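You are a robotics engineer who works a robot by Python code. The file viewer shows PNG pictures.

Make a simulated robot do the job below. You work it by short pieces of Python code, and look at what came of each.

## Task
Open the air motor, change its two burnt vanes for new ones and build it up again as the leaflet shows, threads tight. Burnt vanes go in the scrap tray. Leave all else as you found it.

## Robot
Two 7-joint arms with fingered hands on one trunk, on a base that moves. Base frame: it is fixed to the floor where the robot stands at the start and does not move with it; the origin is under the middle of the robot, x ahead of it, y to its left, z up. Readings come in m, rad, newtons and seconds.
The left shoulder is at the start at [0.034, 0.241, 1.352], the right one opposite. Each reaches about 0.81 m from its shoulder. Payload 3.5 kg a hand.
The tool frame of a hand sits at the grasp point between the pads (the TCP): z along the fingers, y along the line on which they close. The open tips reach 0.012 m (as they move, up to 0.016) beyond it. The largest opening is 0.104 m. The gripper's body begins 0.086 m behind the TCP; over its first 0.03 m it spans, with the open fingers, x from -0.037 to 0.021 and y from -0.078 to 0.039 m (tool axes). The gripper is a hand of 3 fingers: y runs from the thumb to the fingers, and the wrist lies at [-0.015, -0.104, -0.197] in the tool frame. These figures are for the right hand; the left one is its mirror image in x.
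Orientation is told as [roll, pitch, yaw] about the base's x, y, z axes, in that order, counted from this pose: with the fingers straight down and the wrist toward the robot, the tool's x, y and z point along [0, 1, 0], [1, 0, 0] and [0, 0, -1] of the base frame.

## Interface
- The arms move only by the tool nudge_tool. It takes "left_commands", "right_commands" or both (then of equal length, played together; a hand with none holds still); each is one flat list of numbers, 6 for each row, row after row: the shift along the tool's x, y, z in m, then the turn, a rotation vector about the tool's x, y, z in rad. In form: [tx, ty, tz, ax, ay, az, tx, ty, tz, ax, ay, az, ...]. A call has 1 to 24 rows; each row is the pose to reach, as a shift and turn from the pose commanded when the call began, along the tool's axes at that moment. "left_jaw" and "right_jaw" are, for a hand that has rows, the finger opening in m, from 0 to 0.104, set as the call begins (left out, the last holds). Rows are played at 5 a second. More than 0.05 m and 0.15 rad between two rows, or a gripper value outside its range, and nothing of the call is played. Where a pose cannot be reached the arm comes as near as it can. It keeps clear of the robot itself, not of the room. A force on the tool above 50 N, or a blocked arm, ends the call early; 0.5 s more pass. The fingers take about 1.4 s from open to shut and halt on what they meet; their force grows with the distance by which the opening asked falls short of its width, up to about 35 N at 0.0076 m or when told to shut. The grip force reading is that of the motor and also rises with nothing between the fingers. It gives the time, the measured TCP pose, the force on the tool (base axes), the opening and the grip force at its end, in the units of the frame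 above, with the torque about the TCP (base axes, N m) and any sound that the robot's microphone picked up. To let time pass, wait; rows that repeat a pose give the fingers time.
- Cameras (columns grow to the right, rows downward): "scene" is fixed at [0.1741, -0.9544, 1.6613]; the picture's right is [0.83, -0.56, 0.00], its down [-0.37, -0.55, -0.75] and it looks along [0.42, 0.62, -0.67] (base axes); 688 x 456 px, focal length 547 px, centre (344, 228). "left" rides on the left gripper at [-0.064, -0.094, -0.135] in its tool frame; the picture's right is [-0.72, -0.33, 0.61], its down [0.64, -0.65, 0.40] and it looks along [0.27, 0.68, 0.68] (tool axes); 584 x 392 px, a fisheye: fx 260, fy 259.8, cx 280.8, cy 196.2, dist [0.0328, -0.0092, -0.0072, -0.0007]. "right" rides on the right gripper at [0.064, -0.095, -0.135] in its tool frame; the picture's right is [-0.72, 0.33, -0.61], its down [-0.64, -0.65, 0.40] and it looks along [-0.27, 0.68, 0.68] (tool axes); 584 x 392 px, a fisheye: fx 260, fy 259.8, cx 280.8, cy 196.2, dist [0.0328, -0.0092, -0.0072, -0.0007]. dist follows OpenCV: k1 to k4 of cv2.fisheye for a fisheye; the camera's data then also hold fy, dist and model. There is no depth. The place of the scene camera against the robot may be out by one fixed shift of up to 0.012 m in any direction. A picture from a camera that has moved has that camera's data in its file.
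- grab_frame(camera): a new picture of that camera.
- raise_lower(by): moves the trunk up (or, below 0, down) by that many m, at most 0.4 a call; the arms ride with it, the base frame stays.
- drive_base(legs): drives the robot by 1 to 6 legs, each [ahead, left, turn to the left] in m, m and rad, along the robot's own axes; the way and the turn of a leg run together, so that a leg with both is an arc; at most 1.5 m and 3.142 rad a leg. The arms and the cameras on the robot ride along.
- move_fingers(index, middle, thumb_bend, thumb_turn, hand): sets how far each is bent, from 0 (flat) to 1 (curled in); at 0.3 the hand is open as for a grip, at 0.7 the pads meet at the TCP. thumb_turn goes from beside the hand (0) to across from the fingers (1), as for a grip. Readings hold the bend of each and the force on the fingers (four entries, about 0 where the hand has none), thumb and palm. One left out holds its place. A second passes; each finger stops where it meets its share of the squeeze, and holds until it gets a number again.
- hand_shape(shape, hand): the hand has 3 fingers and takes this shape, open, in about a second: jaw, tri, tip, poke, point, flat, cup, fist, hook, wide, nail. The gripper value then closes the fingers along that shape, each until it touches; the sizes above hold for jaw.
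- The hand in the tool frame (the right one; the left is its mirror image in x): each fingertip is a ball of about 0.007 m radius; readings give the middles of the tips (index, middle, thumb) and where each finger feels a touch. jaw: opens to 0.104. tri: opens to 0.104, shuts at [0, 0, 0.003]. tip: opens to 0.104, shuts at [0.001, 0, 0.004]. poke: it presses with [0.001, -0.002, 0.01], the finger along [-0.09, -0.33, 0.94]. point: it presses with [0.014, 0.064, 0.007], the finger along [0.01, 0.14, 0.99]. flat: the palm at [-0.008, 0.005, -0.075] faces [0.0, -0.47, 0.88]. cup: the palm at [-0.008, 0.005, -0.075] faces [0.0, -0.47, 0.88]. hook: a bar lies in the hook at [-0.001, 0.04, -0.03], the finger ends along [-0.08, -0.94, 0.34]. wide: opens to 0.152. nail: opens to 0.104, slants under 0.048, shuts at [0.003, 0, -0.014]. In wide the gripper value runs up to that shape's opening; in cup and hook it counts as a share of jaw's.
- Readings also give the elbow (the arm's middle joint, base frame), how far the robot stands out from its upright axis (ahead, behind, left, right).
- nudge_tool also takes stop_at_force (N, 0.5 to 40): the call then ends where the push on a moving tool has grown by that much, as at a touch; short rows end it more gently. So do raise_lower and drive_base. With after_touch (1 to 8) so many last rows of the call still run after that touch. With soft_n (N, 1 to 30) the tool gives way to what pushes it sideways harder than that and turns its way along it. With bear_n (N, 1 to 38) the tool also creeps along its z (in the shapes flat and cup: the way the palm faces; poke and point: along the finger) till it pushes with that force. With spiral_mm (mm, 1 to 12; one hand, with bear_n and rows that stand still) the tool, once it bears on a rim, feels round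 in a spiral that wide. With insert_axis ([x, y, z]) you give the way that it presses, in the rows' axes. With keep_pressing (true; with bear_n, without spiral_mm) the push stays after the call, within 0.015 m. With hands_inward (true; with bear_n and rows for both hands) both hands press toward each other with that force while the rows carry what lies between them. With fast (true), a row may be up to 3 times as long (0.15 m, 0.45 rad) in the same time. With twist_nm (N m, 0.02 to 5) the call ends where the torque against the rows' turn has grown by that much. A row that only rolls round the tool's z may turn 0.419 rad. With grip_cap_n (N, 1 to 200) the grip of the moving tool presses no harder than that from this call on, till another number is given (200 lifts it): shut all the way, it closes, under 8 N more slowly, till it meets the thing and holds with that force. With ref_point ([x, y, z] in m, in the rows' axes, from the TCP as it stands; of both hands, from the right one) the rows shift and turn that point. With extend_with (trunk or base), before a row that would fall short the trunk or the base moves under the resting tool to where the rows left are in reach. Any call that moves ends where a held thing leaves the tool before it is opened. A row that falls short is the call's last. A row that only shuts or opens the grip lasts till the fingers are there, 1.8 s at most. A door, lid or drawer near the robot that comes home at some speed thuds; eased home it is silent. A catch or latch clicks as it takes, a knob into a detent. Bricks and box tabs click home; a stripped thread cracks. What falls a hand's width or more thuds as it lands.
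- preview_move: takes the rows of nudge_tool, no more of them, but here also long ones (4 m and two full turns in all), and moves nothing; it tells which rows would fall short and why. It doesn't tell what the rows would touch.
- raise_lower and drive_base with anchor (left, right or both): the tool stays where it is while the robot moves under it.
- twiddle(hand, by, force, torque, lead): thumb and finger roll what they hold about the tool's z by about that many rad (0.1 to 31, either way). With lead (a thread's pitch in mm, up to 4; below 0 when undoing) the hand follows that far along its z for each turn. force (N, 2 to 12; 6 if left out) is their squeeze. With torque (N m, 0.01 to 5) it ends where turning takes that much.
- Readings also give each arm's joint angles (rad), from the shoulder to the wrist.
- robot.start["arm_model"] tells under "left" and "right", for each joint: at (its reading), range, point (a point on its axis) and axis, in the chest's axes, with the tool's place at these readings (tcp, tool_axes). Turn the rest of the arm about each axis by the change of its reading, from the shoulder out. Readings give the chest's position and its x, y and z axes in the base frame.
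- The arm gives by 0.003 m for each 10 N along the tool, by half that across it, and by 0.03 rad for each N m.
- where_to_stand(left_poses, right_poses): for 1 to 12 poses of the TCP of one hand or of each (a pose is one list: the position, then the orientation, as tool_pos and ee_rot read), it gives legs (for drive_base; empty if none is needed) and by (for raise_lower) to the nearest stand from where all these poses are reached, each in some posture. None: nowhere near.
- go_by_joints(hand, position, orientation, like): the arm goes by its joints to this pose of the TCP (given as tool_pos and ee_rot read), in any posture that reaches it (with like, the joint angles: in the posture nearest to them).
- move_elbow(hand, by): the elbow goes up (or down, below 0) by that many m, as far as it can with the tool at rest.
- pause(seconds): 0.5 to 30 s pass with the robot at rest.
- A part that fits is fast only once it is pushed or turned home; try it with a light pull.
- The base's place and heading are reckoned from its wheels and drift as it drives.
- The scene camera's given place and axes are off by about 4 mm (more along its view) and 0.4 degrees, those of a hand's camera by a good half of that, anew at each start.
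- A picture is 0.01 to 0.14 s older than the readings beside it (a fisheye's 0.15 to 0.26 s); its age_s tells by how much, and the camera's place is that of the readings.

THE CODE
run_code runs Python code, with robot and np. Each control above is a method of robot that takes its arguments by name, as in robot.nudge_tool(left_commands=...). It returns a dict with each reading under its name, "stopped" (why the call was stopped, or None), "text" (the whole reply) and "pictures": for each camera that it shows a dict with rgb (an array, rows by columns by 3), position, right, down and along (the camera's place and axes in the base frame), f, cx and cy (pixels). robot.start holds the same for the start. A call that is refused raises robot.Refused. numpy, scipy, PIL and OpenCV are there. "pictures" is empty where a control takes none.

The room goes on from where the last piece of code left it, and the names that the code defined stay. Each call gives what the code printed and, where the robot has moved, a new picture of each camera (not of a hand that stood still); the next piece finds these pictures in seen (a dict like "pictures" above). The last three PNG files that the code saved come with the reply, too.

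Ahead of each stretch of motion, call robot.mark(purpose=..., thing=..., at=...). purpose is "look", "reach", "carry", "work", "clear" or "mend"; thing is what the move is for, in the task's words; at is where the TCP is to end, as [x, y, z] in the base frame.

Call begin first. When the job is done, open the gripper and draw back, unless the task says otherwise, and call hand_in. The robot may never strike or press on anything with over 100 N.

Request:
begin()

```text
The code runs in /workdir/runs/start0.
t: 0.0
left_tool_pos: [0.5287, -0.012, 1.224]
left_ee_rot: [0.0, 0.001, 0.001]
left_contact_force: [-0.6, 0.1, 0.4]
left_ft_torque: [-0.03, 0.05, -0.03]
left_grip_width: 0.1038
left_grasp_force: 0.0
left_shape: jaw
left_bend: [0.3, 0.3, 0.3, 0.97]
left_finger forces: [0.0, 0.0, 0.1, 0.0, 0.0, 0.0]
left_fingertips: [[-0.0055, 0.0584, 0.0027], [0.0106, 0.0593, 0.0039], [0.0005, -0.0595, 0.0012]]
left_joint angles: [1.141, -0.14, -0.675, 1.517, 0.192, -1.953, 0.74]
left_elbow: [0.3109, 0.1829, 1.239]
right_tool_pos: [0.3627, -0.4256, 1.1833]
right_ee_rot: [-0.002, -0.002, 0.0]
right_contact_force: [0.4, -1.0, -0.7]
right_ft_torque: [0.01, -0.04, 0.02]
right_grip_width: 0.1036
right_grasp_force: 0.1
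right_shape: jaw
right_bend: [0.3, 0.3, 0.3, 0.97]
right_finger forces: [0.0, 0.1, 0.0, 0.0, 0.1, 0.0]
right_fingertips: [[0.0057, 0.0585, 0.0032], [-0.0107, 0.0587, 0.004], [-0.0005, -0.0594, 0.0025]]
right_joint angles: [0.033, 2.475, -0.553, 2.255, 1.497, -0.101, 0.812]
right_elbow: [0.0596, -0.4372, 1.5783]
trunk travel left (down, up): [-0.447, 0.307]
robot x, y, heading: [-0.0036, 0.0013, 0.004]
stands out: [0.604, 0.24, 0.3, 0.513]
chest position: [0.014, 0.0001, 1.353]
chest axes: [[0.9992, 0.0, -0.0402], [0.0, 1.0, 0.0], [0.0402, 0.0, 0.9992]]
at 0 s; pictures: scene, right, left
```

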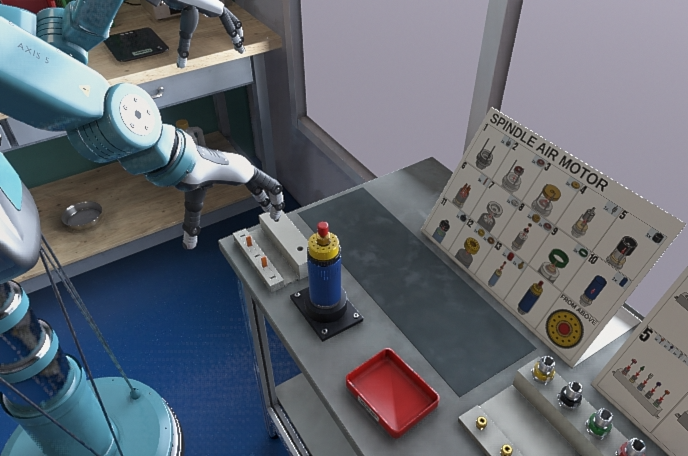

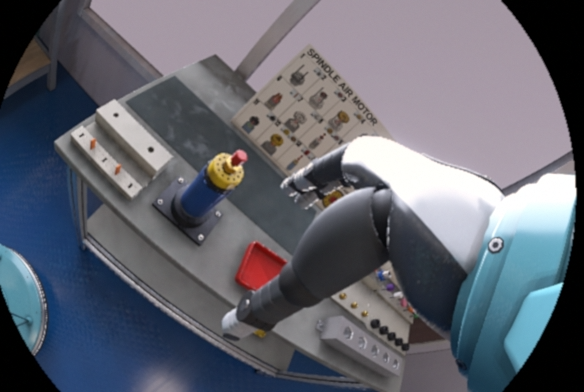

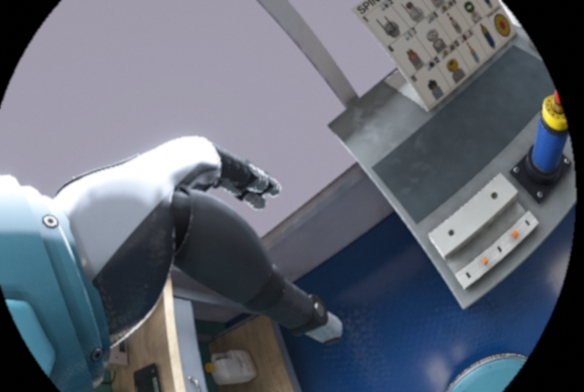

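```python
import cv2, json, os
from PIL import Image
print(os.getcwd())
S=robot.start
print([k for k in S])
for c,p in S['pictures'].items():
    print(c,{k:(v if k!='rgb' else v.shape) for k,v in p.items()})
print(S['arm_model'])
def crop(p,box,s,name):
    im=Image.fromarray(p['rgb'] if isinstance(p,dict) else p).crop(box)
    im=im.resize((int(im.width*s),int(im.height*s)),Image.LANCZOS); im.save(name); return im
P=S['pictures']
crop(P['scene'],(410,95,688,375),4,'a.png')
crop(P['scene'],(210,185,460,445),4,'b.png')
crop(P['right'],(40,30,430,392),3,'c.png')
print([m for m in dir(robot) if not m.startswith('_')])
```

```text
/workdir/runs/start0
['stopped', 'text', 't', 'left_tool_pos', 'left_ee_rot', 'left_contact_force', 'left_ft_torque', 'left_grip_width', 'left_grasp_force', 'left_shape', 'left_bend', 'left_finger forces', 'left_fingertips', 'left_joint angles', 'left_elbow', 'right_tool_pos', 'right_ee_rot', 'right_contact_force', 'right_ft_torque', 'right_grip_width', 'right_grasp_force', 'right_shape', 'right_bend', 'right_finger forces', 'right_fingertips', 'right_joint angles', 'right_elbow', 'trunk travel left (down, up)', 'robot x, y, heading', 'stands out', 'chest position', 'chest axes', 'pictures', 'arm_model']
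scene {'position': array([ 0.1741, -0.9544,  1.6613]), 'right': array([ 0.8275, -0.5615,  0.    ]), 'down': array([-0.374 , -0.5512, -0.7458]), 'along': array([ 0.4188,  0.6171, -0.6662]), 'f': 547.4, 'cx': 344.0, 'cy': 228.0, 'age_s': 0.042, 'rgb': (456, 688, 3)}
right {'position': array([ 0.2691, -0.3613,  1.3214]), 'right': array([ 0.3249, -0.72  ,  0.6133]), 'down': array([-0.6534, -0.6397, -0.4047]), 'along': array([ 0.6837, -0.2693, -0.6783]), 'f': 260.0, 'cx': 280.8, 'cy': 196.2, 'fy': 259.8, 'dist': array([ 0.0328, -0.0092, -0.0072, -0.0007]), 'model': 'fisheye', 'age_s': 0.194, 'rgb': (392, 584, 3)}
left {'position': array([ 0.4343, -0.0774,  1.3591]), 'right': array([-0.3263, -0.7192, -0.6133]), 'down': array([-0.6525,  0.6409, -0.4045]), 'along': array([ 0.684 ,  0.2681, -0.6784]), 'f': 260.0, 'cx': 280.8, 'cy': 196.2, 'fy': 259.8, 'dist': array([ 0.0328, -0.0092, -0.0072, -0.0007]), 'model': 'fisheye', 'age_s': 0.238, 'rgb': (392, 584, 3)}
{'left': {'at': [1.14145, -0.14032, -0.67492, 1.51599, 0.19146, -1.95302, 0.73967], 'range': [[-1.15192, 2.96706], [-0.40143, 2.56563], [-2.56563, 2.56563], [0.03491, 2.51327], [-2.86234, 2.86234], [-2.00713, 2.00713], [-3.00197, 3.00197]], 'point': [[0.02, 0.1735, 0.0], [0.02, 0.2405, 0.0], [0.1015, 0.2279, -0.0373], [0.2986, 0.1805, -0.1029], [0.3503, 0.1218, -0.0515], [0.406, 0.0034, 0.0853], [0.4408, 0.0034, 0.0427]], 'axis': [[0.0, -1.0, 0.0], [0.4162, 0.0, 0.9093], [-0.9003, 0.1399, 0.4121], [-0.3594, -0.7731, -0.5227], [-0.2945, 0.6255, -0.7226], [-0.5214, -0.7388, -0.427], [-0.6333, -0.0004, 0.7739]], 'slides': [False, False, False, False, False, False, False], 'tcp': [0.5182, -0.0117, -0.1076], 'tool_axes': [[-0.0003, 1.0, 0.0002], [0.9992, 0.0003, 0.04], [0.04, 0.0002, -0.9992]]}, 'right': {'at': [0.03386, 2.47453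, -0.55292, 2.25479, 1.49697, -0.10053, 0.8114], 'range': [[-1.15192, 2.96706], [-0.40143, 2.56563], [-2.56563, 2.56563], [0.03491, 2.51327], [-2.86234, 2.86234], [-2.00713, 2.00713], [-3.00197, 3.00197]], 'point': [[0.02, -0.1735, 0.0], [0.02, -0.2405, 0.0], [0.0176, -0.2965, 0.071], [0.0367, -0.439, 0.2283], [0.1127, -0.4539, 0.1758], [0.2424, -0.4404, 0.0385], [0.2772, -0.4405, -0.0041]], 'axis': [[0.0, -1.0, 0.0], [-0.9994, 0.0, -0.0339], [-0.0267, -0.6187, 0.7852], [0.507, 0.6686, 0.544], [0.6846, 0.0712, -0.7254], [0.5597, -0.6889, 0.4606], [0.6343, -0.0016, -0.7731]], 'slides': [False, False, False, False, False, False, False], 'tcp': [0.3549, -0.4256, -0.1543], 'tool_axes': [[0.0015, 1.0, -0.0008], [0.9991, -0.0014, 0.0413], [0.0413, -0.0009, -0.9991]]}}
['Refused', 'start']
at 0 s; pictures: a.png, b.png, c.png
```

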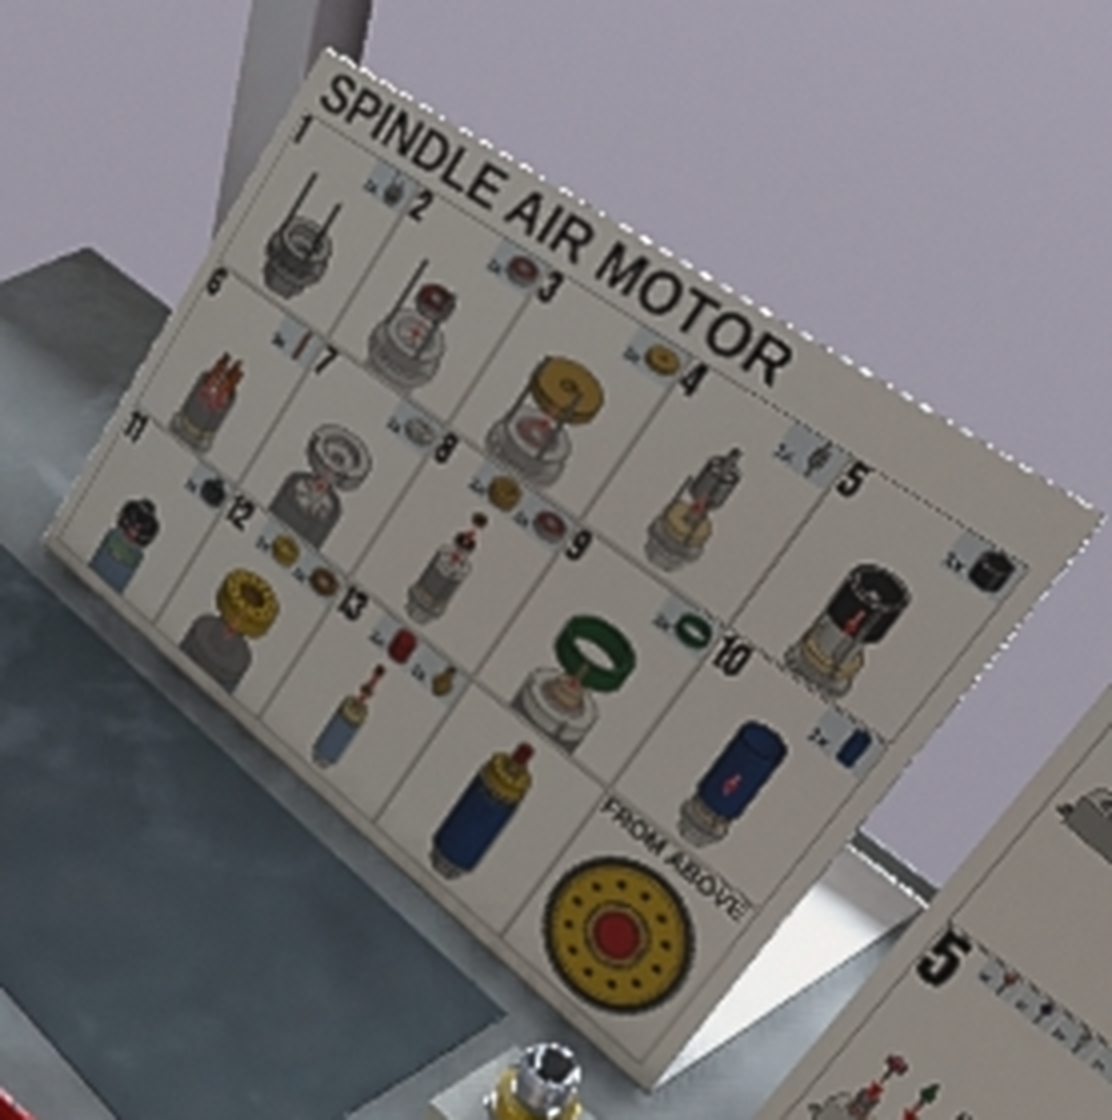

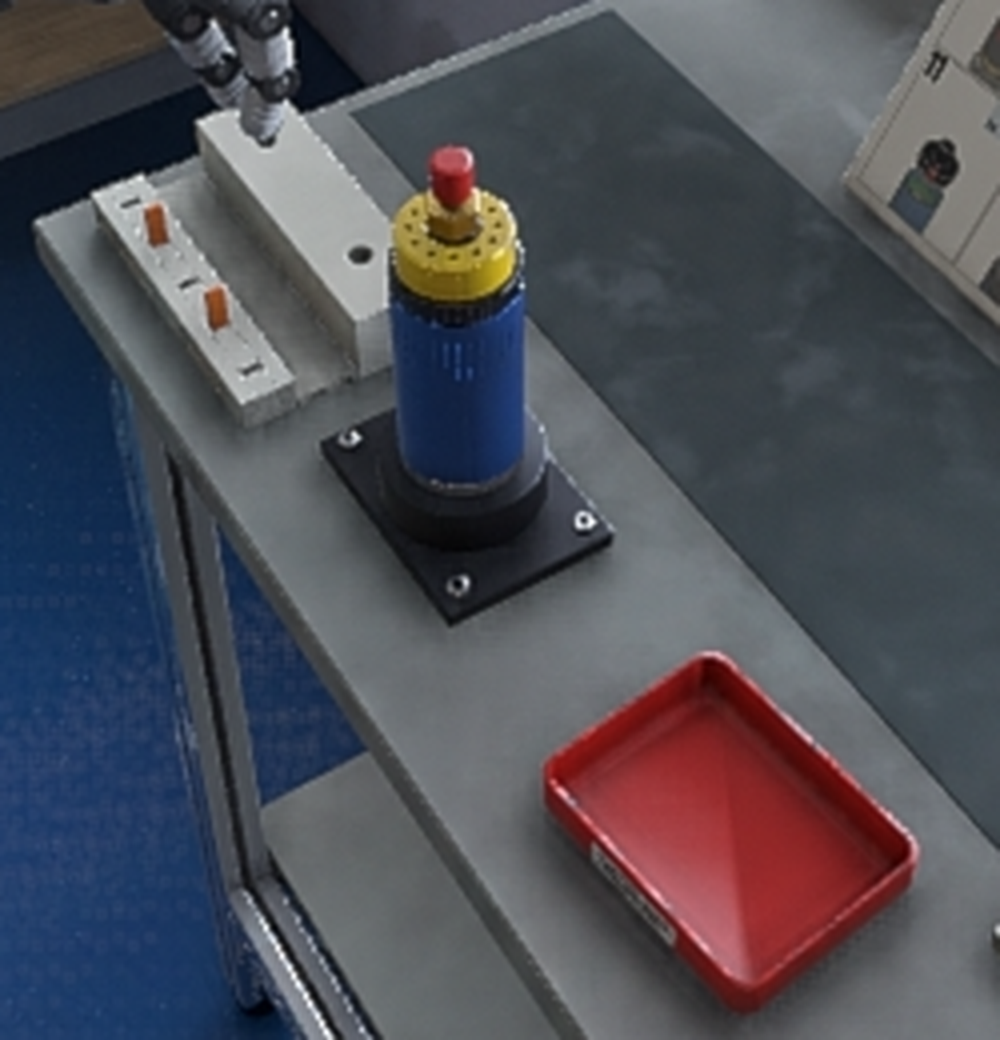

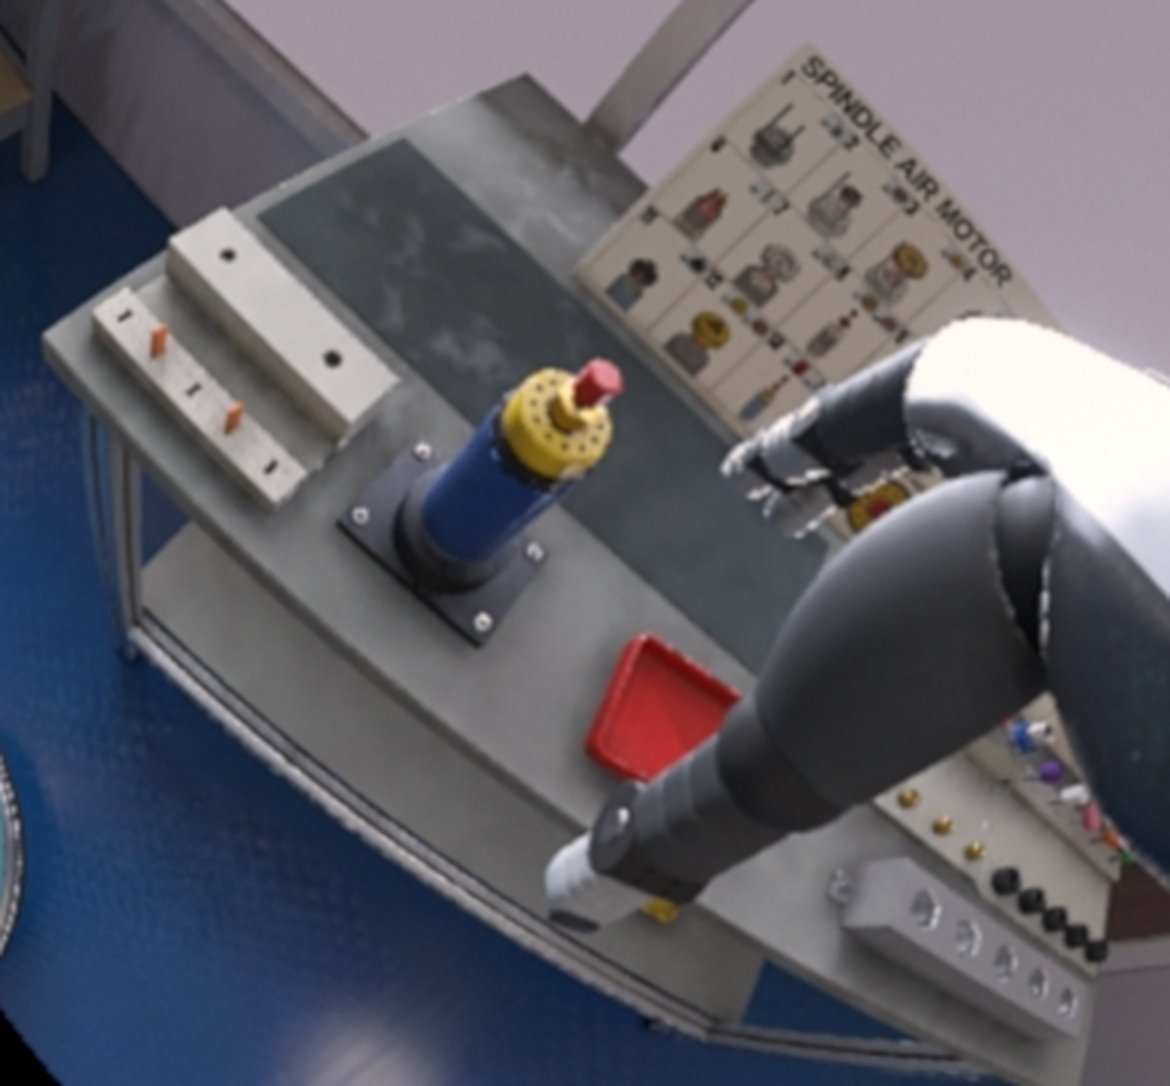

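```python
def grab(c):
    r=robot.grab_frame(camera=c)
    return r['pictures'][c]
g=[grab('scene') for i in range(8)]
print(np.abs(g[0]['rgb'].astype(float)-g[1]['rgb']).mean())
av=np.mean([x['rgb'].astype(np.float32) for x in g],0)
def rect(img,quad,W,H):
    M=cv2.getPerspectiveTransform(np.float32(quad),np.float32([[0,0],[W,0],[W,H],[0,H]]))
    return cv2.warpPerspective(img,M,(W,H),flags=cv2.INTER_LANCZOS4)
q=np.array([[328,48],[1104,514],[650,1090],[45,540]])/4+[410,95]-0.375
R=rect(av,q,1800,1300)
R=np.clip((R-15)*1.7,0,255).astype(np.uint8)
Image.fromarray(R).save('a.png')
```

```text
0.799266668366653
at 0 s; pictures: a.png
```

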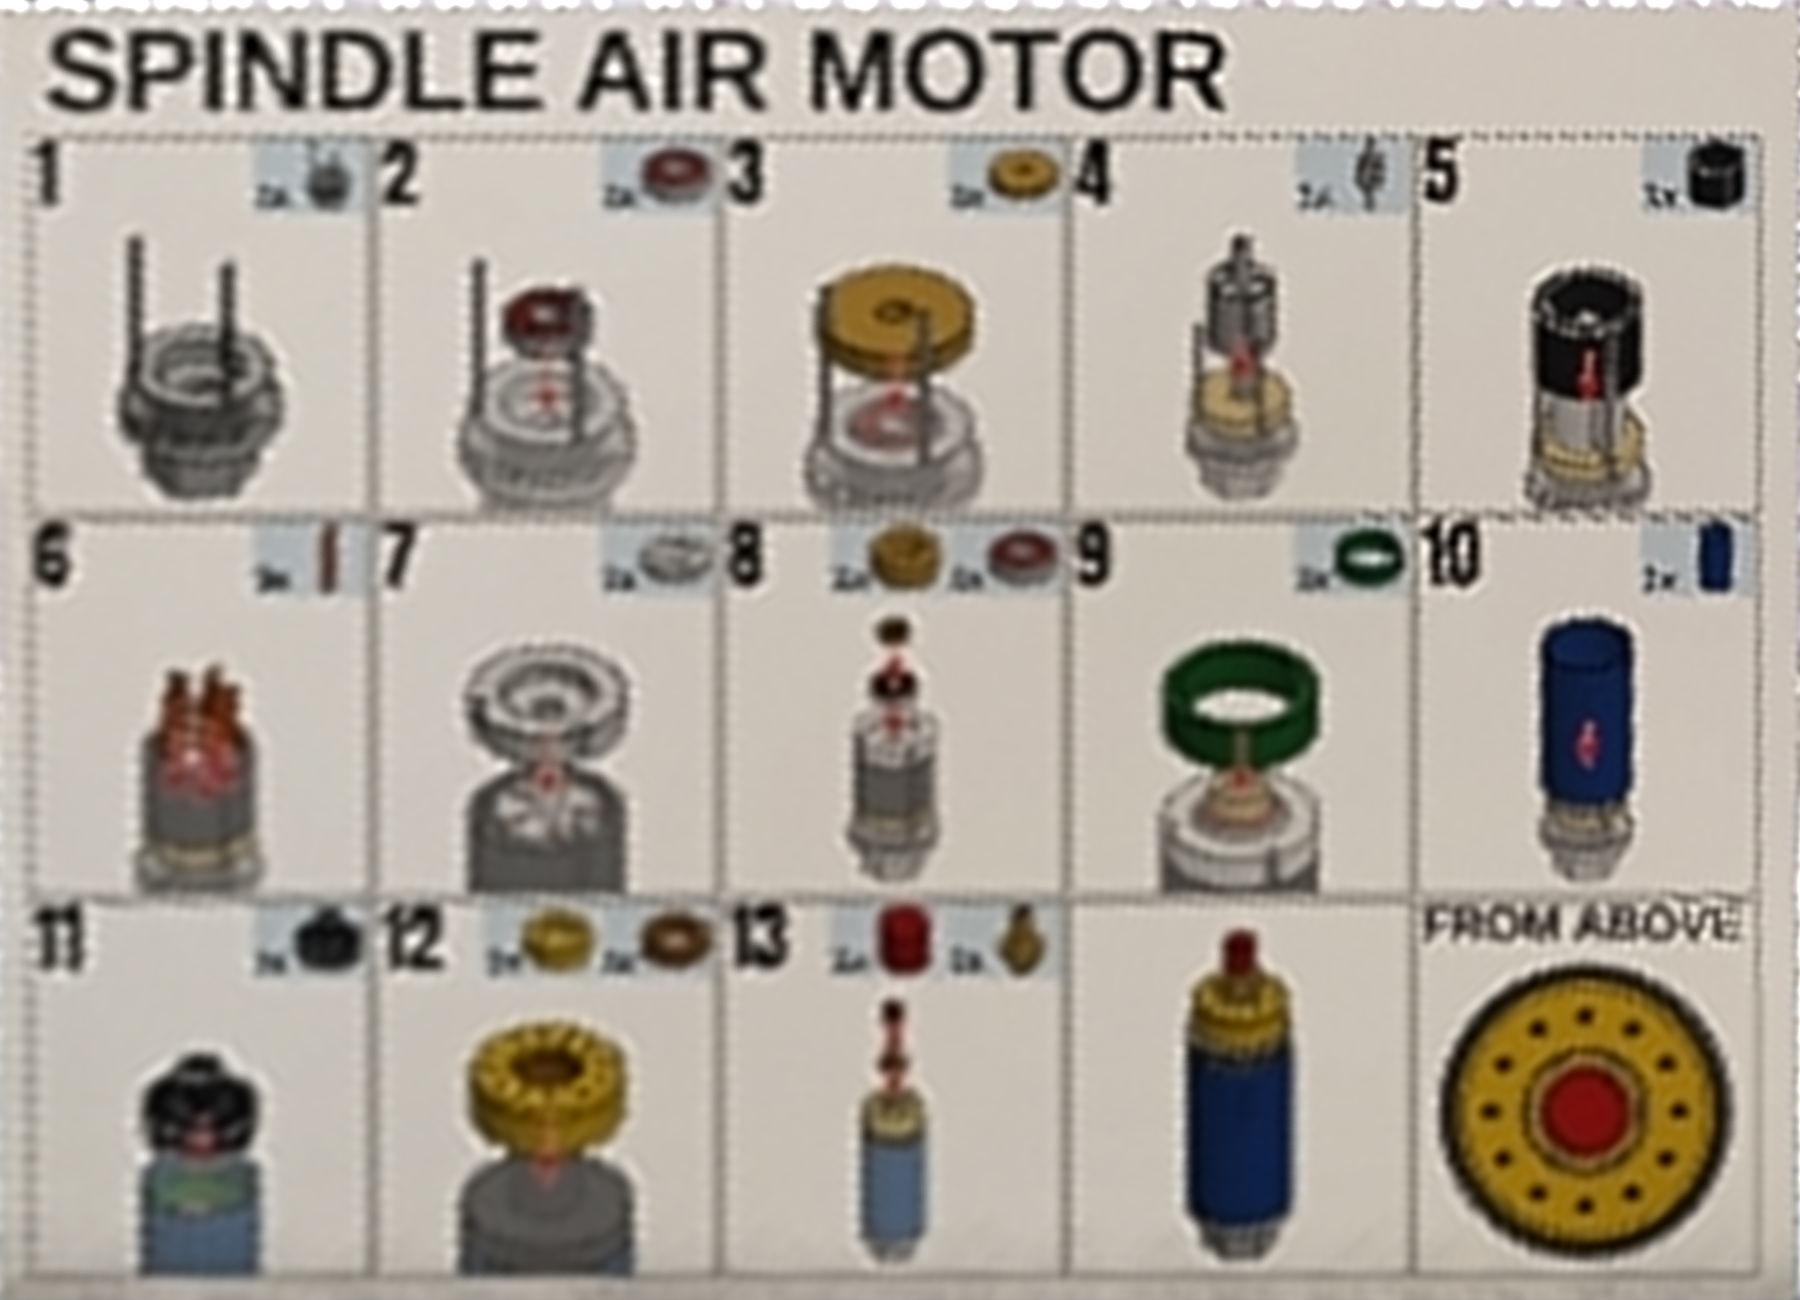

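```python
from scipy.spatial.transform import Rotation as Rot
from scipy.optimize import least_squares
np.set_printoptions(precision=4,suppress=True,linewidth=150)
def ray(p,u,v):
    if p.get('model')=='fisheye':
        K=np.array([[p['f'],0,p['cx']],[0,p['fy'],p['cy']],[0,0,1]])
        xd=(u-p['cx'])/p['f']; yd=(v-p['cy'])/p['fy']; td=np.hypot(xd,yd); th=td; k=p['dist']
        for i in range(20):
            f=th*(1+k[0]*th**2+k[1]*th**4+k[2]*th**6+k[3]*th**8)-td
            df=1+3*k[0]*th**2+5*k[1]*th**4+7*k[2]*th**6+9*k[3]*th**8
            th-=f/df
        d=np.array([np.sin(th)*xd/max(td,1e-9),np.sin(th)*yd/max(td,1e-9),np.cos(th)])
    else:
        d=np.array([(u-p['cx'])/p['f'],(v-p['cy'])/p['f'],1])
    w=d[0]*p['right']+d[1]*p['down']+d[2]*p['along']
    return np.array(p['position']),w/np.linalg.norm(w)
def proj(p,X):
    X=np.asarray(X,float); d=X-p['position']
    x=d@p['right'];y=d@p['down'];z=d@p['along']
    if p.get('model')=='fisheye':
        r=np.hypot(x,y); th=np.arctan2(r,z); k=p['dist']
        td=th*(1+k[0]*th**2+k[1]*th**4+k[2]*th**6+k[3]*th**8)
        r=np.maximum(r,1e-12)
        return np.stack([p['cx']+p['f']*td*x/r,p['cy']+p['fy']*td*y/r],-1)
    return np.stack([p['cx']+p['f']*x/z,p['cy']+p['f']*y/z],-1)
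def onz(p,u,v,z):
    o,d=ray(p,u,v); return o+d*(z-o[2])/d[2]
def tri(obs):
    A=np.zeros((3,3));b=np.zeros(3)
    for p,u,v in obs:
        o,d=ray(p,u,v); M=np.eye(3)-np.outer(d,d); A+=M;b+=M@o
    X=np.linalg.solve(A,b)
    return X,[np.round(proj(p,X)-[u,v],1) for p,u,v in obs]
def cb(x,y,x0,y0,s): return ((x+.5)/s-.5+x0,(y+.5)/s-.5+y0)
sc=lambda x,y:(P['scene'],)+cb(x,y,210,185,4)
rc=lambda x,y:(P['right'],)+cb(x,y,40,30,3)
pts={'redtop':((452,158),(602,375)),'boltA':((349,437),(361,514)),'boltB':((458,583),(482,622)),'boltC':((585,520),(535,551)),
'hole2':((360,254),(333,358)),'slot1':((130,203),(125,316)),'slot3':((190,284),(195,389)),'slot5':((250,369),(271,467)),
'v2top':((153,207),(160,328)),'v4top':((216,290),(235,405)),'tablecorner':((36,220),(44,334)),'matcorner':((352,113),(258,215)),'matc2':((610,10),(406,138)),
'trayc':((708,655),(643,636)),'trayc2':((548,768),(587,742))}
for k,(a,b) in pts.items(): print(k,*tri([sc(*a),rc(*b)]))
crop(P['left'],(400,60,584,320),5,'a.png')
```

```text
redtop [ 0.5231 -0.38    1.0736] [array([ 0.7, -1.5]), array([-0.9,  1.9])]
boltA [ 0.4942 -0.3276  0.8733] [array([ 1.6, -1.8]), array([-1.2,  2.1])]
boltB [ 0.4905 -0.4294  0.8722] [array([ 1.5, -1.6]), array([-1. ,  1.7])]
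boltC [ 0.5575 -0.4323  0.8733] [array([ 1.2, -1.6]), array([-0.9,  1.6])]
hole2 [ 0.5475 -0.2502  0.9046] [array([ 1.2, -1.9]), array([-1.1,  2.1])]
slot1 [ 0.4783 -0.1288  0.883 ] [array([ 1.5, -1.9]), array([-1.4,  2.3])]
slot3 [ 0.4779 -0.1976  0.8794] [array([ 1.7, -1.9]), array([-1.5,  2.4])]
slot5 [ 0.4744 -0.2675  0.8797] [array([ 1.7, -1.8]), array([-1.4,  2.3])]
v2top [ 0.4778 -0.1625  0.9061] [array([ 1.5, -1.9]), array([-1.5,  2.5])]
v4top [ 0.4778 -0.2301  0.9016] [array([ 1.6, -1.9]), array([-1.5,  2.4])]
tablecorner [ 0.4398 -0.0875  0.8582] [array([ 1.7, -1.6]), array([-1.5,  2.1])]
matcorner [ 0.6189 -0.1163  0.8699] [array([ 0.8, -1.8]), array([-0.8,  1.9])]
matc2 [ 0.7898 -0.1247  0.8733] [array([ 0.3, -1.4]), array([-0.4,  1.2])]
trayc [ 0.5547 -0.5278  0.8805] [array([ 1.1, -1.4]), array([-0.7,  1.3])]
trayc2 [ 0.4691 -0.5304  0.87  ] [array([ 1., -1.]), array([-0.6,  1. ])]
at 0 s; pictures: a.png
```

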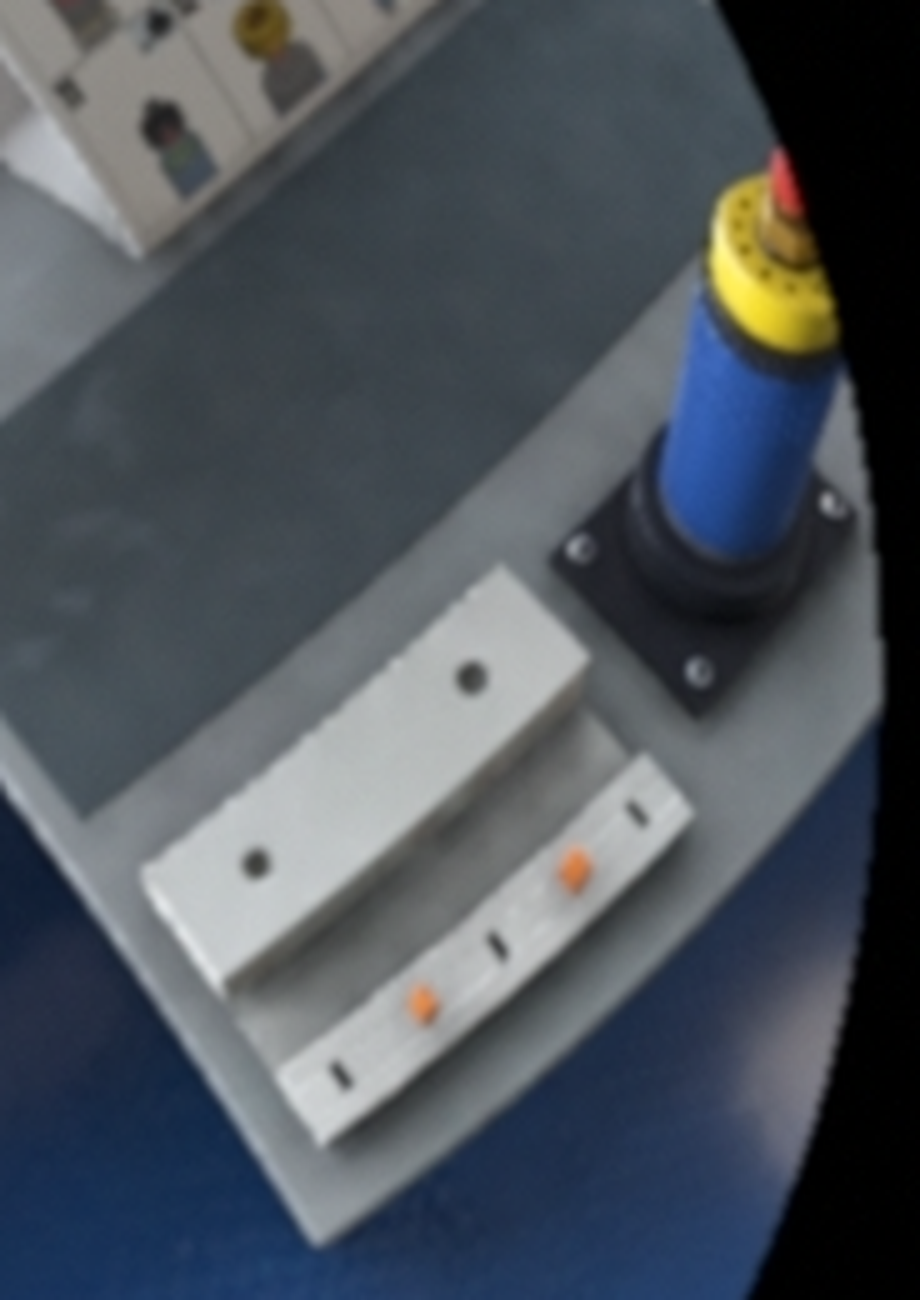

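```python
lc=lambda x,y:(P['left'],)+cb(x,y,400,60,5)
ptl={'boltA':(699,671),'boltB':(832,503),'hole2':(471,678),'slot1':(342,1076),'slot3':(498,944),'slot5':(638,813),'tablecorner':(318,1246),'matcorner':(85,820)}
for k,l in ptl.items(): print(k,*tri([rc(*pts[k][1]),lc(*l)]))
print('hole1',*tri([rc(228,255),lc(256,863)]))
print('boltD',*tri([rc(422,451),lc(580,548)]))
poses=[[0.523,-0.38,1.2,0,0,0],[0.523,-0.38,0.98,0,0,0.8],[0.523,-0.38,0.98,0,0,-0.8],[0.66,-0.2,0.865,0,0,0],[0.74,-0.25,0.865,0,0,0],[0.74,-0.55,0.865,0,0,0],[0.51,-0.59,0.89,0,0,0],[0.478,-0.16,0.89,0,0,1.57]]
r=robot.where_to_stand(right_poses=poses); print(r['text'])
r=robot.where_to_stand(right_poses=poses[:4]+poses[6:]); print(r['text'])
```

```text
boltA [ 0.4986 -0.3265  0.8731] [array([-0.4,  0.1]), array([-0.1, -0.4])]
boltB [ 0.4953 -0.4293  0.8705] [array([-0.2,  0.1]), array([-0.1, -0.2])]
hole2 [ 0.5555 -0.2471  0.8999] [array([-0.2,  0.1]), array([-0.1, -0.2])]
slot1 [ 0.4859 -0.1242  0.8785] [array([-0.1,  0. ]), array([-0. , -0.1])]
slot3 [ 0.4838 -0.1953  0.8783] [array([-0.2,  0.1]), array([-0. , -0.2])]
slot5 [ 0.4801 -0.266   0.8784] [array([-0.1,  0. ]), array([-0. , -0.1])]
tablecorner [ 0.4448 -0.0852  0.8577] [array([-0.2,  0. ]), array([-0. , -0.2])]
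matcorner [ 0.6289 -0.1096  0.8635] [array([-0.2,  0.1]), array([-0. , -0.2])]
hole1 [ 0.5595 -0.1437  0.9004] [array([ 0.1, -0. ]), array([0. , 0.2])]
boltD [ 0.566  -0.3292  0.872 ] [array([0., 0.]), array([-0.,  0.])]
legs: [[0.075, -0.075, 0.0]]
by: -0.3
legs: [[0.075, 0.0, 0.0]]
by: -0.2
at 0 s; pictures: scene
```

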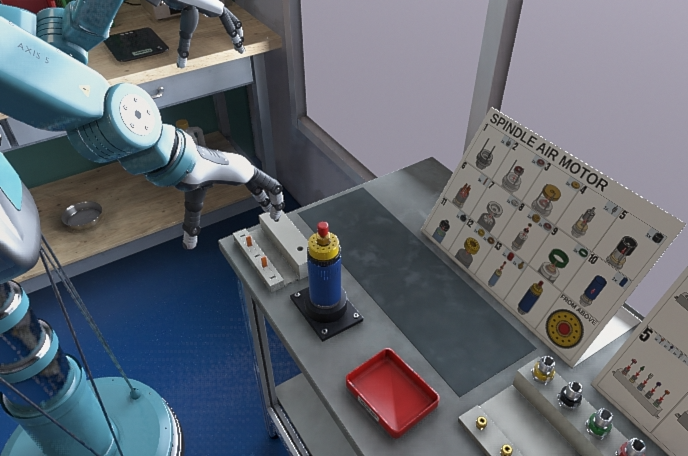

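```python
AM=S['arm_model']
R0=np.array([[0,1,0],[1,0,0],[0,0,-1.]]).T
def eul2R(e): return Rot.from_euler('xyz',e).as_matrix()@R0
def R2eul(R): return Rot.from_matrix(R@R0.T).as_euler('xyz')
def fk(h,q,full=False):
    m=AM[h]; Rr=np.eye(3); t=np.zeros(3); ax=[];pt=[]
    for i in range(7):
        a=np.array(m['axis'][i]);a=a/np.linalg.norm(a);p=np.array(m['point'][i])
        ax.append(Rr@a);pt.append(Rr@p+t)
        Ri=Rot.from_rotvec(a*(q[i]-m['at'][i])).as_matrix()
        t=t+Rr@(p-Ri@p); Rr=Rr@Ri
    X=Rr@np.array(m['tcp'])+t; Rt=Rr@np.array(m['tool_axes']).T
    if full: return X,Rt,np.array(ax),np.array(pt)
    return X,Rt
def ik(h,X,Rt,q0,it=60,ns=0.1):
    q=np.array(q0,float); rg=np.array(AM[h]['range']); mid=rg.mean(1); w=(rg[:,1]-rg[:,0])/2
    for i in range(it):
        x,r,ax,pt=fk(h,q,True)
        e=np.r_[X-x,0.3*Rot.from_matrix(Rt@r.T).as_rotvec()]
        J=np.vstack([np.cross(ax,x-pt).T,0.3*ax.T])
        Jp=J.T@np.linalg.inv(J@J.T+1e-4*np.eye(6))
        dq=Jp@e+(np.eye(7)-np.linalg.pinv(J)@J)@(-ns*((q-mid)/w)**5)
        dq*=min(1,0.25/np.abs(dq).max())
        q=np.clip(q+dq,rg[:,0]+.02,rg[:,1]-.02)
        if i>4 and np.linalg.norm(e)<3e-4: break
    return q,np.linalg.norm(e)
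def yawrange(h,Xw,base,dz,q0):
    Xc=np.array(Xw)-np.array([0.014+base[0],base[1],1.353+dz])
    q=np.array(q0)
    q,e=ik(h,Xc,eul2R([0,0,0.3 if h=='right' else -0.3]),q,200)
    out=[]
    for s in(-1,1):
        qq=q.copy(); y=0.3 if h=='right' else -0.3
        if e>2e-3: out.append(None);continue
        while abs(y)<4:
            qq,ee=ik(h,Xc,eul2R([0,0,y+s*.15]),qq,25)
            if ee>2e-3:break
            y+=s*.15
        out.append(round(y,2))
    return out,q
qr=AM['right']['at']
for base,dz in [((0.075,-0.075),-0.2),((0.1,-0.1),-0.15),((0.1,-0.2),-0.15),((0.12,-0.15),-0.2),((0.1,-0.2),-0.25)]:
    print(base,dz)
    for X in [(0.53,-0.38,1.06),(0.53,-0.38,0.95),(0.66,-0.2,0.87),(0.74,-0.38,0.87),(0.66,-0.58,0.87),(0.48,-0.16,0.9)]:
        o,q=yawrange('right',X,base,dz,qr); print('  ',X,o,q.round(2))
```

```text
(0.075, -0.075) -0.2
   (0.53, -0.38, 1.06) [-1.35, 2.55] [-0.28  2.31  0.23  2.01  1.95 -0.57  0.37]
   (0.53, -0.38, 0.95) [-1.35, 1.65] [-0.53  2.35  0.13  2.08  1.31 -0.29  0.93]
   (0.66, -0.2, 0.87) [None, None] [-1.13  2.55  0.79  1.54  1.19 -0.51  1.18]
   (0.74, -0.38, 0.87) [None, None] [-1.13  2.55  0.69  1.    2.36 -0.43 -0.21]
   (0.66, -0.58, 0.87) [None, None] [-1.13  2.22  0.65  0.9   2.73 -0.62 -0.89]
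   (0.48, -0.16, 0.9) [None, None] [-1.13  2.55  0.91  2.26  0.81 -0.98  1.77]
(0.1, -0.1) -0.15
   (0.53, -0.38, 1.06) [-1.2, 2.85] [-0.31  2.42  0.12  2.19  1.61 -0.35  0.77]
   (0.53, -0.38, 0.95) [-1.05, 2.25] [-0.76  2.16  0.35  2.19  0.87 -0.51  1.23]
   (0.66, -0.2, 0.87) [None, None] [-1.13  2.55  0.75  1.64  0.86 -0.54  1.56]
   (0.74, -0.38, 0.87) [None, None] [-1.13  2.55  0.31  1.15  0.12  0.16  2.33]
   (0.66, -0.58, 0.87) [None, None] [-1.13  2.4   0.14  1.06  0.49  0.45  1.68]
   (0.48, -0.16, 0.9) [None, None] [-1.13  2.55  0.85  2.3   0.61 -1.07  2.  ]
(0.1, -0.2) -0.15
   (0.53, -0.38, 1.06) [-0.45, 2.1] [-0.53  2.52  0.5   2.24  1.34 -0.55  1.28]
   (0.53, -0.38, 0.95) [-0.15, 0.75] [-0.96  2.43  0.61  2.24  0.76 -0.7   1.62]
   (0.66, -0.2, 0.87) [None, None] [-1.13  2.55  0.87  1.66  0.85 -0.7   1.69]
   (0.74, -0.38, 0.87) [None, None] [-1.13  2.55  0.66  1.27  1.5  -0.28  0.84]
   (0.66, -0.58, 0.87) [None, None] [-1.13  2.5   0.21  1.36  0.52  0.15  1.71]
   (0.48, -0.16, 0.9) [None, None] [-1.13  2.55  1.01  2.23  0.72 -1.21  2.11]
(0.12, -0.15) -0.2
   (0.53, -0.38, 1.06) [-0.9, 2.7] [-0.21  2.49  0.26  2.25  1.78 -0.47  0.81]
   (0.53, -0.38, 0.95) [-0.75, 2.1] [-0.63  2.29  0.4   2.33  0.98 -0.6   1.35]
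   (0.66, -0.2, 0.87) [None, None] [-1.13  2.55  0.89  1.72  0.98 -0.71  1.5 ]
   (0.74, -0.38, 0.87) [None, None] [-1.13  2.55  0.66  1.32  1.75 -0.34  0.52]
   (0.66, -0.58, 0.87) [-1.05, 0.6] [-0.99  2.54 -0.09  1.4   0.84  0.35  1.47]
   (0.48, -0.16, 0.9) [None, None] [-1.13  2.55  1.05  2.33  0.83 -1.21  1.99]
(0.1, -0.2) -0.25
   (0.53, -0.38, 1.06) [-0.45, 2.25] [-0.31  2.52  0.57  2.1   1.91 -0.68  0.8 ]
   (0.53, -0.38, 0.95) [-0.45, 2.1] [-0.57  2.5   0.53  2.24  1.27 -0.58  1.32]
   (0.66, -0.2, 0.87) [None, None] [-1.13  2.55  1.03  1.63  1.16 -0.8   1.36]
   (0.74, -0.38, 0.87) [None, None] [-1.13  2.55  0.82  1.26  1.75 -0.52  0.53]
   (0.66, -0.58, 0.87) [-1.05, 0.45] [-1.02  2.23  0.56  1.46  2.04 -0.44 -0.05]
   (0.48, -0.16, 0.9) [None, None] [-1.13  2.55  1.21  2.2   1.04 -1.23  1.87]
at 0 s; pictures: none, as the robot has not moved
```

```python
import time
def rodr(a,t):
    K=np.array([[0,-a[2],a[1]],[a[2],0,-a[0]],[-a[1],a[0],0]]); return np.eye(3)+np.sin(t)*K+(1-np.cos(t))*K@K
AMn={h:dict(ax=np.array(AM[h]['axis'])/np.linalg.norm(AM[h]['axis'],axis=1)[:,None],pt=np.array(AM[h]['point']),at=np.array(AM[h]['at']),tcp=np.array(AM[h]['tcp']),R=np.array(AM[h]['tool_axes']).T) for h in AM}
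def fk(h,q,full=False):
    m=AMn[h]; Rr=np.eye(3); t=np.zeros(3); ax=[];pt=[]
    for i in range(7):
        a=m['ax'][i];p=m['pt'][i]
        ax.append(Rr@a);pt.append(Rr@p+t)
        Ri=rodr(a,q[i]-m['at'][i])
        t=t+Rr@(p-Ri@p); Rr=Rr@Ri
    X=Rr@m['tcp']+t; Rt=Rr@m['R']
    if full: return X,Rt,np.array(ax),np.array(pt)
    return X,Rt
# self-motion scan: which elbow swivel angles are feasible
def wrist(h,X,Rt):
    x,r,ax,pt=fk(h,AM[h]['at'],True); return X+Rt@(r.T@(pt[5]-x))
x,r,ax,pt=fk('right',qr,True); print(r.T@(pt[5]-x),np.linalg.norm(pt[3]-pt[1]),np.linalg.norm(pt[5]-pt[3]), r.T@ax[6])
t0=time.time()
seeds=[qr,[1.14,-0.14,0.675,1.5,-0.19,-1.9,-0.74],[1.14,-0.14,-0.675,1.5,0.19,-1.9,0.74],[0.5,1.0,0,1.5,0,-1.2,0.5],[0.3,1.4,-0.3,1.5,1,-1,0.5]]
for base,dz in [((0.075,-0.075),-0.3),((0.1,-0.1),-0.2)]:
    print(base,dz)
    for X in [(0.53,-0.38,1.03),(0.70,-0.38,0.87),(0.48,-0.2,0.9)]:
        for s in seeds:
            o,q=yawrange('right',X,base,dz,s); print('  ',X,o,q.round(2),fk('right',q,True)[3][3].round(2))
print(time.time()-t0)
```

```text
[-0.0151 -0.1044 -0.1973] 0.3029884981315297 0.27989013916177896 [-0.      0.6018  0.7986]
(0.075, -0.075) -0.3
   (0.53, -0.38, 1.03) [-1.2, 2.25] [-0.2   2.31  0.34  1.9   2.13 -0.77  0.24] [ 0.09 -0.46  0.2 ]
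   (0.53, -0.38, 1.03) [None, None] [ 1.73 -0.38  1.15  1.93 -1.18 -1.99 -1.46] [ 0.3  -0.15  0.06]
   (0.53, -0.38, 1.03) [-1.8, 1.95] [ 1.18  0.83 -0.34  1.9   1.21 -1.95  0.36] [ 0.22 -0.46 -0.05]
   (0.53, -0.38, 1.03) [-1.8, 1.95] [ 1.18  0.83 -0.34  1.9   1.21 -1.95  0.36] [ 0.22 -0.46 -0.05]
   (0.53, -0.38, 1.03) [-1.8, 1.95] [ 1.25  0.93 -0.47  1.9   1.29 -1.85  0.39] [ 0.21 -0.47 -0.04]
   (0.7, -0.38, 0.87) [-0.15, 0.3] [-1.11  2.48  0.73  1.22  2.11 -0.59  0.02] [ 0.25 -0.41  0.09]
   (0.7, -0.38, 0.87) [-1.5, 1.05] [ 1.11 -0.11  0.59  1.22 -0.19 -1.67 -0.74] [ 0.3  -0.22 -0.11]
   (0.7, -0.38, 0.87) [-1.5, 1.05] [ 1.04  0.48 -0.35  1.22  0.75 -1.49 -0.12] [ 0.27 -0.37 -0.11]
   (0.7, -0.38, 0.87) [-1.5, 1.05] [ 1.05  0.51 -0.41  1.22  0.79 -1.46 -0.1 ] [ 0.27 -0.38 -0.11]
   (0.7, -0.38, 0.87) [-1.5, 1.05] [ 1.12  0.61 -0.61  1.22  0.94 -1.38 -0.02] [ 0.26 -0.4  -0.09]
   (0.48, -0.2, 0.9) [0.0, 1.95] [-0.71  2.54  0.78  2.31  1.21 -0.79  1.51] [ 0.2  -0.4   0.18]
   (0.48, -0.2, 0.9) [None, None] [ 0.62 -0.38 -0.05  2.33 -0.37 -1.99 -0.45] [ 0.21 -0.13 -0.21]
   (0.48, -0.2, 0.9) [-1.8, 3.45] [ 0.94  0.52 -0.67  2.31  0.81 -1.96  0.83] [ 0.25 -0.37 -0.14]
   (0.48, -0.2, 0.9) [-1.8, 3.45] [ 0.94  0.52 -0.67  2.31  0.81 -1.96  0.83] [ 0.25 -0.37 -0.14]
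   (0.48, -0.2, 0.9) [-1.8, 3.45] [ 1.01  0.59 -0.76  2.31  0.88 -1.88  0.91] [ 0.25 -0.39 -0.12]
(0.1, -0.1) -0.2
   (0.53, -0.38, 1.03) [-1.2, 2.85] [-0.26  2.41  0.13  2.17  1.77 -0.4   0.64] [ 0.11 -0.44  0.21]
   (0.53, -0.38, 1.03) [None, None] [ 1.3  -0.38  0.94  2.24 -0.95 -1.99 -1.48] [ 0.3  -0.15 -0.06]
   (0.53, -0.38, 1.03) [-2.1, 2.55] [ 0.74  0.73 -0.13  2.17  1.01 -1.94  0.36] [ 0.19 -0.44 -0.15]
   (0.53, -0.38, 1.03) [-2.1, 2.55] [ 0.79  0.89 -0.27  2.17  1.12 -1.78  0.45] [ 0.18 -0.47 -0.12]
   (0.53, -0.38, 1.03) [-2.1, 2.55] [ 0.87  1.03 -0.43  2.17  1.2  -1.64  0.51] [ 0.16 -0.49 -0.09]
   (0.7, -0.38, 0.87) [None, None] [-1.09  2.55  0.2   1.41  0.22  0.09  2.28] [ 0.26 -0.41  0.09]
   (0.7, -0.38, 0.87) [-1.8, 1.35] [ 0.85 -0.2   0.59  1.37 -0.14 -1.55 -0.78] [ 0.26 -0.2  -0.18]
   (0.7, -0.38, 0.87) [-1.8, 1.35] [ 0.79  0.51 -0.41  1.37  0.72 -1.31 -0.03] [ 0.23 -0.38 -0.17]
   (0.7, -0.38, 0.87) [-1.8, 1.35] [ 0.79  0.52 -0.43  1.37  0.74 -1.3  -0.02] [ 0.23 -0.38 -0.17]
   (0.7, -0.38, 0.87) [-1.8, 1.35] [ 0.87  0.63 -0.64  1.37  0.86 -1.21  0.08] [ 0.23 -0.4  -0.15]
   (0.48, -0.2, 0.9) [None, None] [-1.13  2.55  0.88  2.36  0.75 -1.02  1.82] [ 0.26 -0.39  0.09]
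   (0.48, -0.2, 0.9) [-0.45, 4.05] [ 0.17 -0.36 -0.23  2.36 -0.26 -1.94 -0.28] [ 0.09 -0.13 -0.27]
   (0.48, -0.2, 0.9) [-1.2, 4.05] [ 0.52  0.39 -0.68  2.36  0.38 -1.88  0.65] [ 0.18 -0.34 -0.24]
   (0.48, -0.2, 0.9) [-1.2, 4.05] [ 0.54  0.41 -0.7   2.36  0.4  -1.87  0.69] [ 0.18 -0.34 -0.23]
   (0.48, -0.2, 0.9) [-1.2, 4.05] [ 0.69  0.55 -0.87  2.36  0.51 -1.78  0.88] [ 0.21 -0.38 -0.2 ]
7.6053173542022705
at 0 s; pictures: none, as the robot has not moved
```

```python
def brief(r,h='right'):
    print('t',r['t'],'stop:',r['stopped'],'| pos',np.array(r[h+'_tool_pos']),'rot',r[h+'_ee_rot'],'| F',r[h+'_contact_force'],'T',r[h+'_ft_torque'],'| w',r[h+'_grip_width'],'gf',r[h+'_grasp_force'])
robot.mark(purpose='reach',thing='red dust cap of the air motor',at=[0.531,-0.379,1.125])
r=robot.drive_base(legs=[[0.11,-0.06,0.0]]); print(r['text'])
r=robot.raise_lower(by=-0.17); print(r['text'])
Xc=np.array(r['chest axes'])@(np.array([0.531,-0.379,1.125])-r['chest position'])
for s in ([0.87,1.03,-0.43,2.17,1.2,-1.64,0.51],[0.6,1.5,-0.4,2.1,1.4,-1.2,0.5]):
    q,e=ik('right',Xc,np.array(r['chest axes'])@eul2R([0,0,0]),s,100); print(q,e)
```

```text
t: 1.6
left_tool_pos: [0.6416, -0.0731, 1.2228]
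left_ee_rot: [0.0, 0.002, 0.002]
left_contact_force: [0.5, -0.8, 0.7]
left_ft_torque: [0.01, 0.03, -0.01]
left_grip_width: 0.1038
left_grasp_force: 0.1
left_shape: jaw
left_bend: [0.3, 0.3, 0.3, 0.97]
left_finger forces: [0.0, 0.0, 0.1, 0.1, 0.0, 0.0]
left_fingertips: [[-0.0055, 0.0584, 0.0027], [0.0106, 0.0593, 0.0039], [0.0005, -0.0595, 0.0012]]
left_joint angles: [1.141, -0.14, -0.675, 1.517, 0.192, -1.953, 0.74]
left_elbow: [0.419, 0.1193, 1.2407]
right_tool_pos: [0.4773, -0.4866, 1.1833]
right_ee_rot: [0.0, 0.0, 0.001]
right_contact_force: [0.1, 0.2, -0.8]
right_ft_torque: [0.0, 0.02, -0.03]
right_grip_width: 0.1036
right_grasp_force: 0.2
right_shape: jaw
right_bend: [0.3, 0.3, 0.3, 0.97]
right_finger forces: [0.0, 0.0, 0.0, 0.0, 0.1, 0.1]
right_fingertips: [[0.0057, 0.0585, 0.0032], [-0.0107, 0.0587, 0.004], [-0.0005, -0.0594, 0.0025]]
right_joint angles: [0.033, 2.475, -0.553, 2.255, 1.497, -0.101, 0.812]
right_elbow: [0.1736, -0.5018, 1.581]
trunk travel left (down, up): [-0.447, 0.307]
robot x, y, heading: [0.1141, -0.0636, -0.001]
stands out: [0.606, 0.24, 0.299, 0.514]
chest position: [0.1267, -0.0604, 1.3538]
chest axes: [[0.9991, 0.0011, -0.0416], [-0.001, 1.0, 0.0006], [0.0416, -0.0005, 0.9991]]
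t: 4.4
left_tool_pos: [0.6408, -0.0725, 1.0545]
left_ee_rot: [0.0, 0.001, 0.002]
left_contact_force: [0.5, 0.4, -0.6]
left_ft_torque: [-0.01, -0.03, 0.01]
left_grip_width: 0.1038
left_grasp_force: 0.1
left_shape: jaw
left_bend: [0.3, 0.3, 0.3, 0.97]
left_finger forces: [0.0, 0.0, 0.1, 0.1, 0.0, 0.0]
left_fingertips: [[-0.0055, 0.0584, 0.0027], [0.0106, 0.0593, 0.0039], [0.0005, -0.0595, 0.0012]]
left_joint angles: [1.335, -0.002, -0.874, 1.684, 0.452, -2.012, 1.002]
left_elbow: [0.4717, 0.156, 1.0843]
right_tool_pos: [0.476, -0.4866, 1.0151]
right_ee_rot: [-0.002, -0.002, 0.001]
right_contact_force: [-0.2, -0.7, 0.7]
right_ft_torque: [-0.04, -0.01, 0.02]
right_grip_width: 0.1036
right_grasp_force: 0.0
right_shape: jaw
right_bend: [0.3, 0.3, 0.3, 0.97]
right_finger forces: [0.1, 0.0, 0.0, 0.1, 0.0, 0.0]
right_fingertips: [[0.0057, 0.0585, 0.0032], [-0.0107, 0.0587, 0.004], [-0.0005, -0.0594, 0.0025]]
right_joint angles: [0.552, 2.276, -0.726, 2.361, 1.482, -0.407, 0.653]
right_elbow: [0.1364, -0.5421, 1.3531]
trunk travel left (down, up): [-0.277, 0.477]
robot x, y, heading: [0.1144, -0.0638, -0.001]
stands out: [0.604, 0.24, 0.305, 0.553]
chest position: [0.1666, -0.0609, 1.1828]
chest axes: [[0.9891, 0.001, -0.147], [-0.001, 1.0, 0.0001], [0.147, 0.0001, 0.9891]]
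[ 1.2363  1.1875 -0.4029  2.2846  1.3481 -1.8458  0.8428] 0.00010508614824751343
[ 1.2357  1.187  -0.4019  2.2846  1.3478 -1.8464  0.8426] 0.00010476920137547767
at 4 s; pictures: scene, right, left
```

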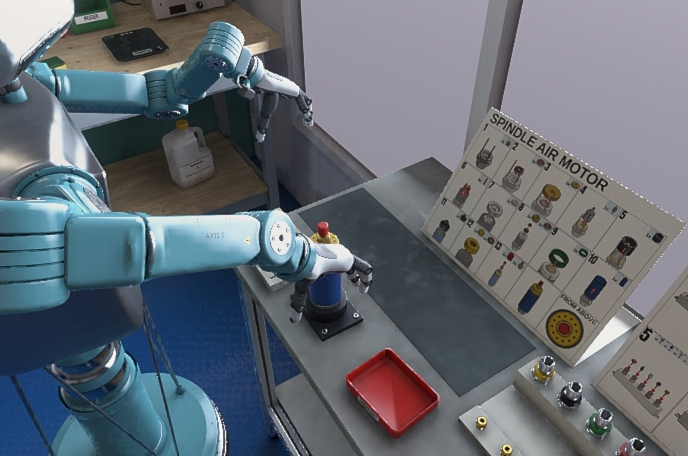

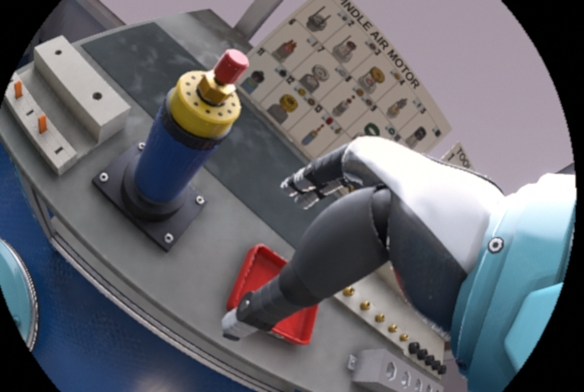

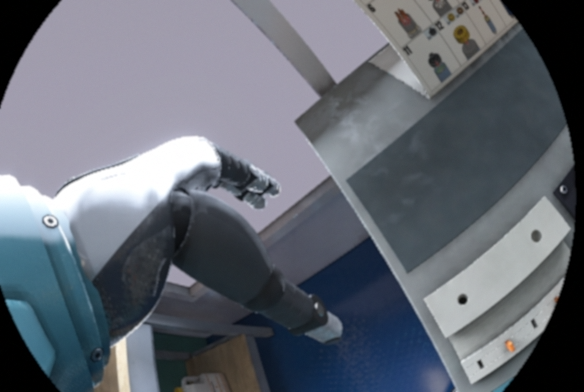

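```python
V={}  # stored views
def avg(c,n=4):
    g=[grab(c) for i in range(n)]
    p=dict(g[-1]); p['rgb']=np.mean([x['rgb'].astype(np.float32) for x in g],0).round().astype(np.uint8); return p
V['r0']=P['right'];V['l0']=P['left'];V['s0']=P['scene']
V['r1']=avg('right');V['l1']=avg('left')
rr=robot.grab_frame(camera='right'); print(list(rr.keys()))
crop(V['r1'],(80,35,280,265),5,'a.png')
crop(V['r1'],(230,0,470,170),6,'b.png')
crop(V['r1'],(0,20,150,190),6,'c.png')
print({k:v for k,v in V['r1'].items() if k!='rgb'})
```

```text
['stopped', 'text', 'taken', 'pictures']
{'position': array([ 0.3821, -0.4218,  1.1518]), 'right': array([ 0.3235, -0.7184,  0.6158]), 'down': array([-0.652 , -0.6408, -0.4053]), 'along': array([ 0.6858, -0.2704, -0.6757]), 'f': 260.0, 'cx': 280.8, 'cy': 196.2, 'fy': 259.8, 'dist': array([ 0.0328, -0.0092, -0.0072, -0.0007]), 'model': 'fisheye', 'age_s': 0.187}
at 4 s; pictures: a.png, b.png, c.png
```

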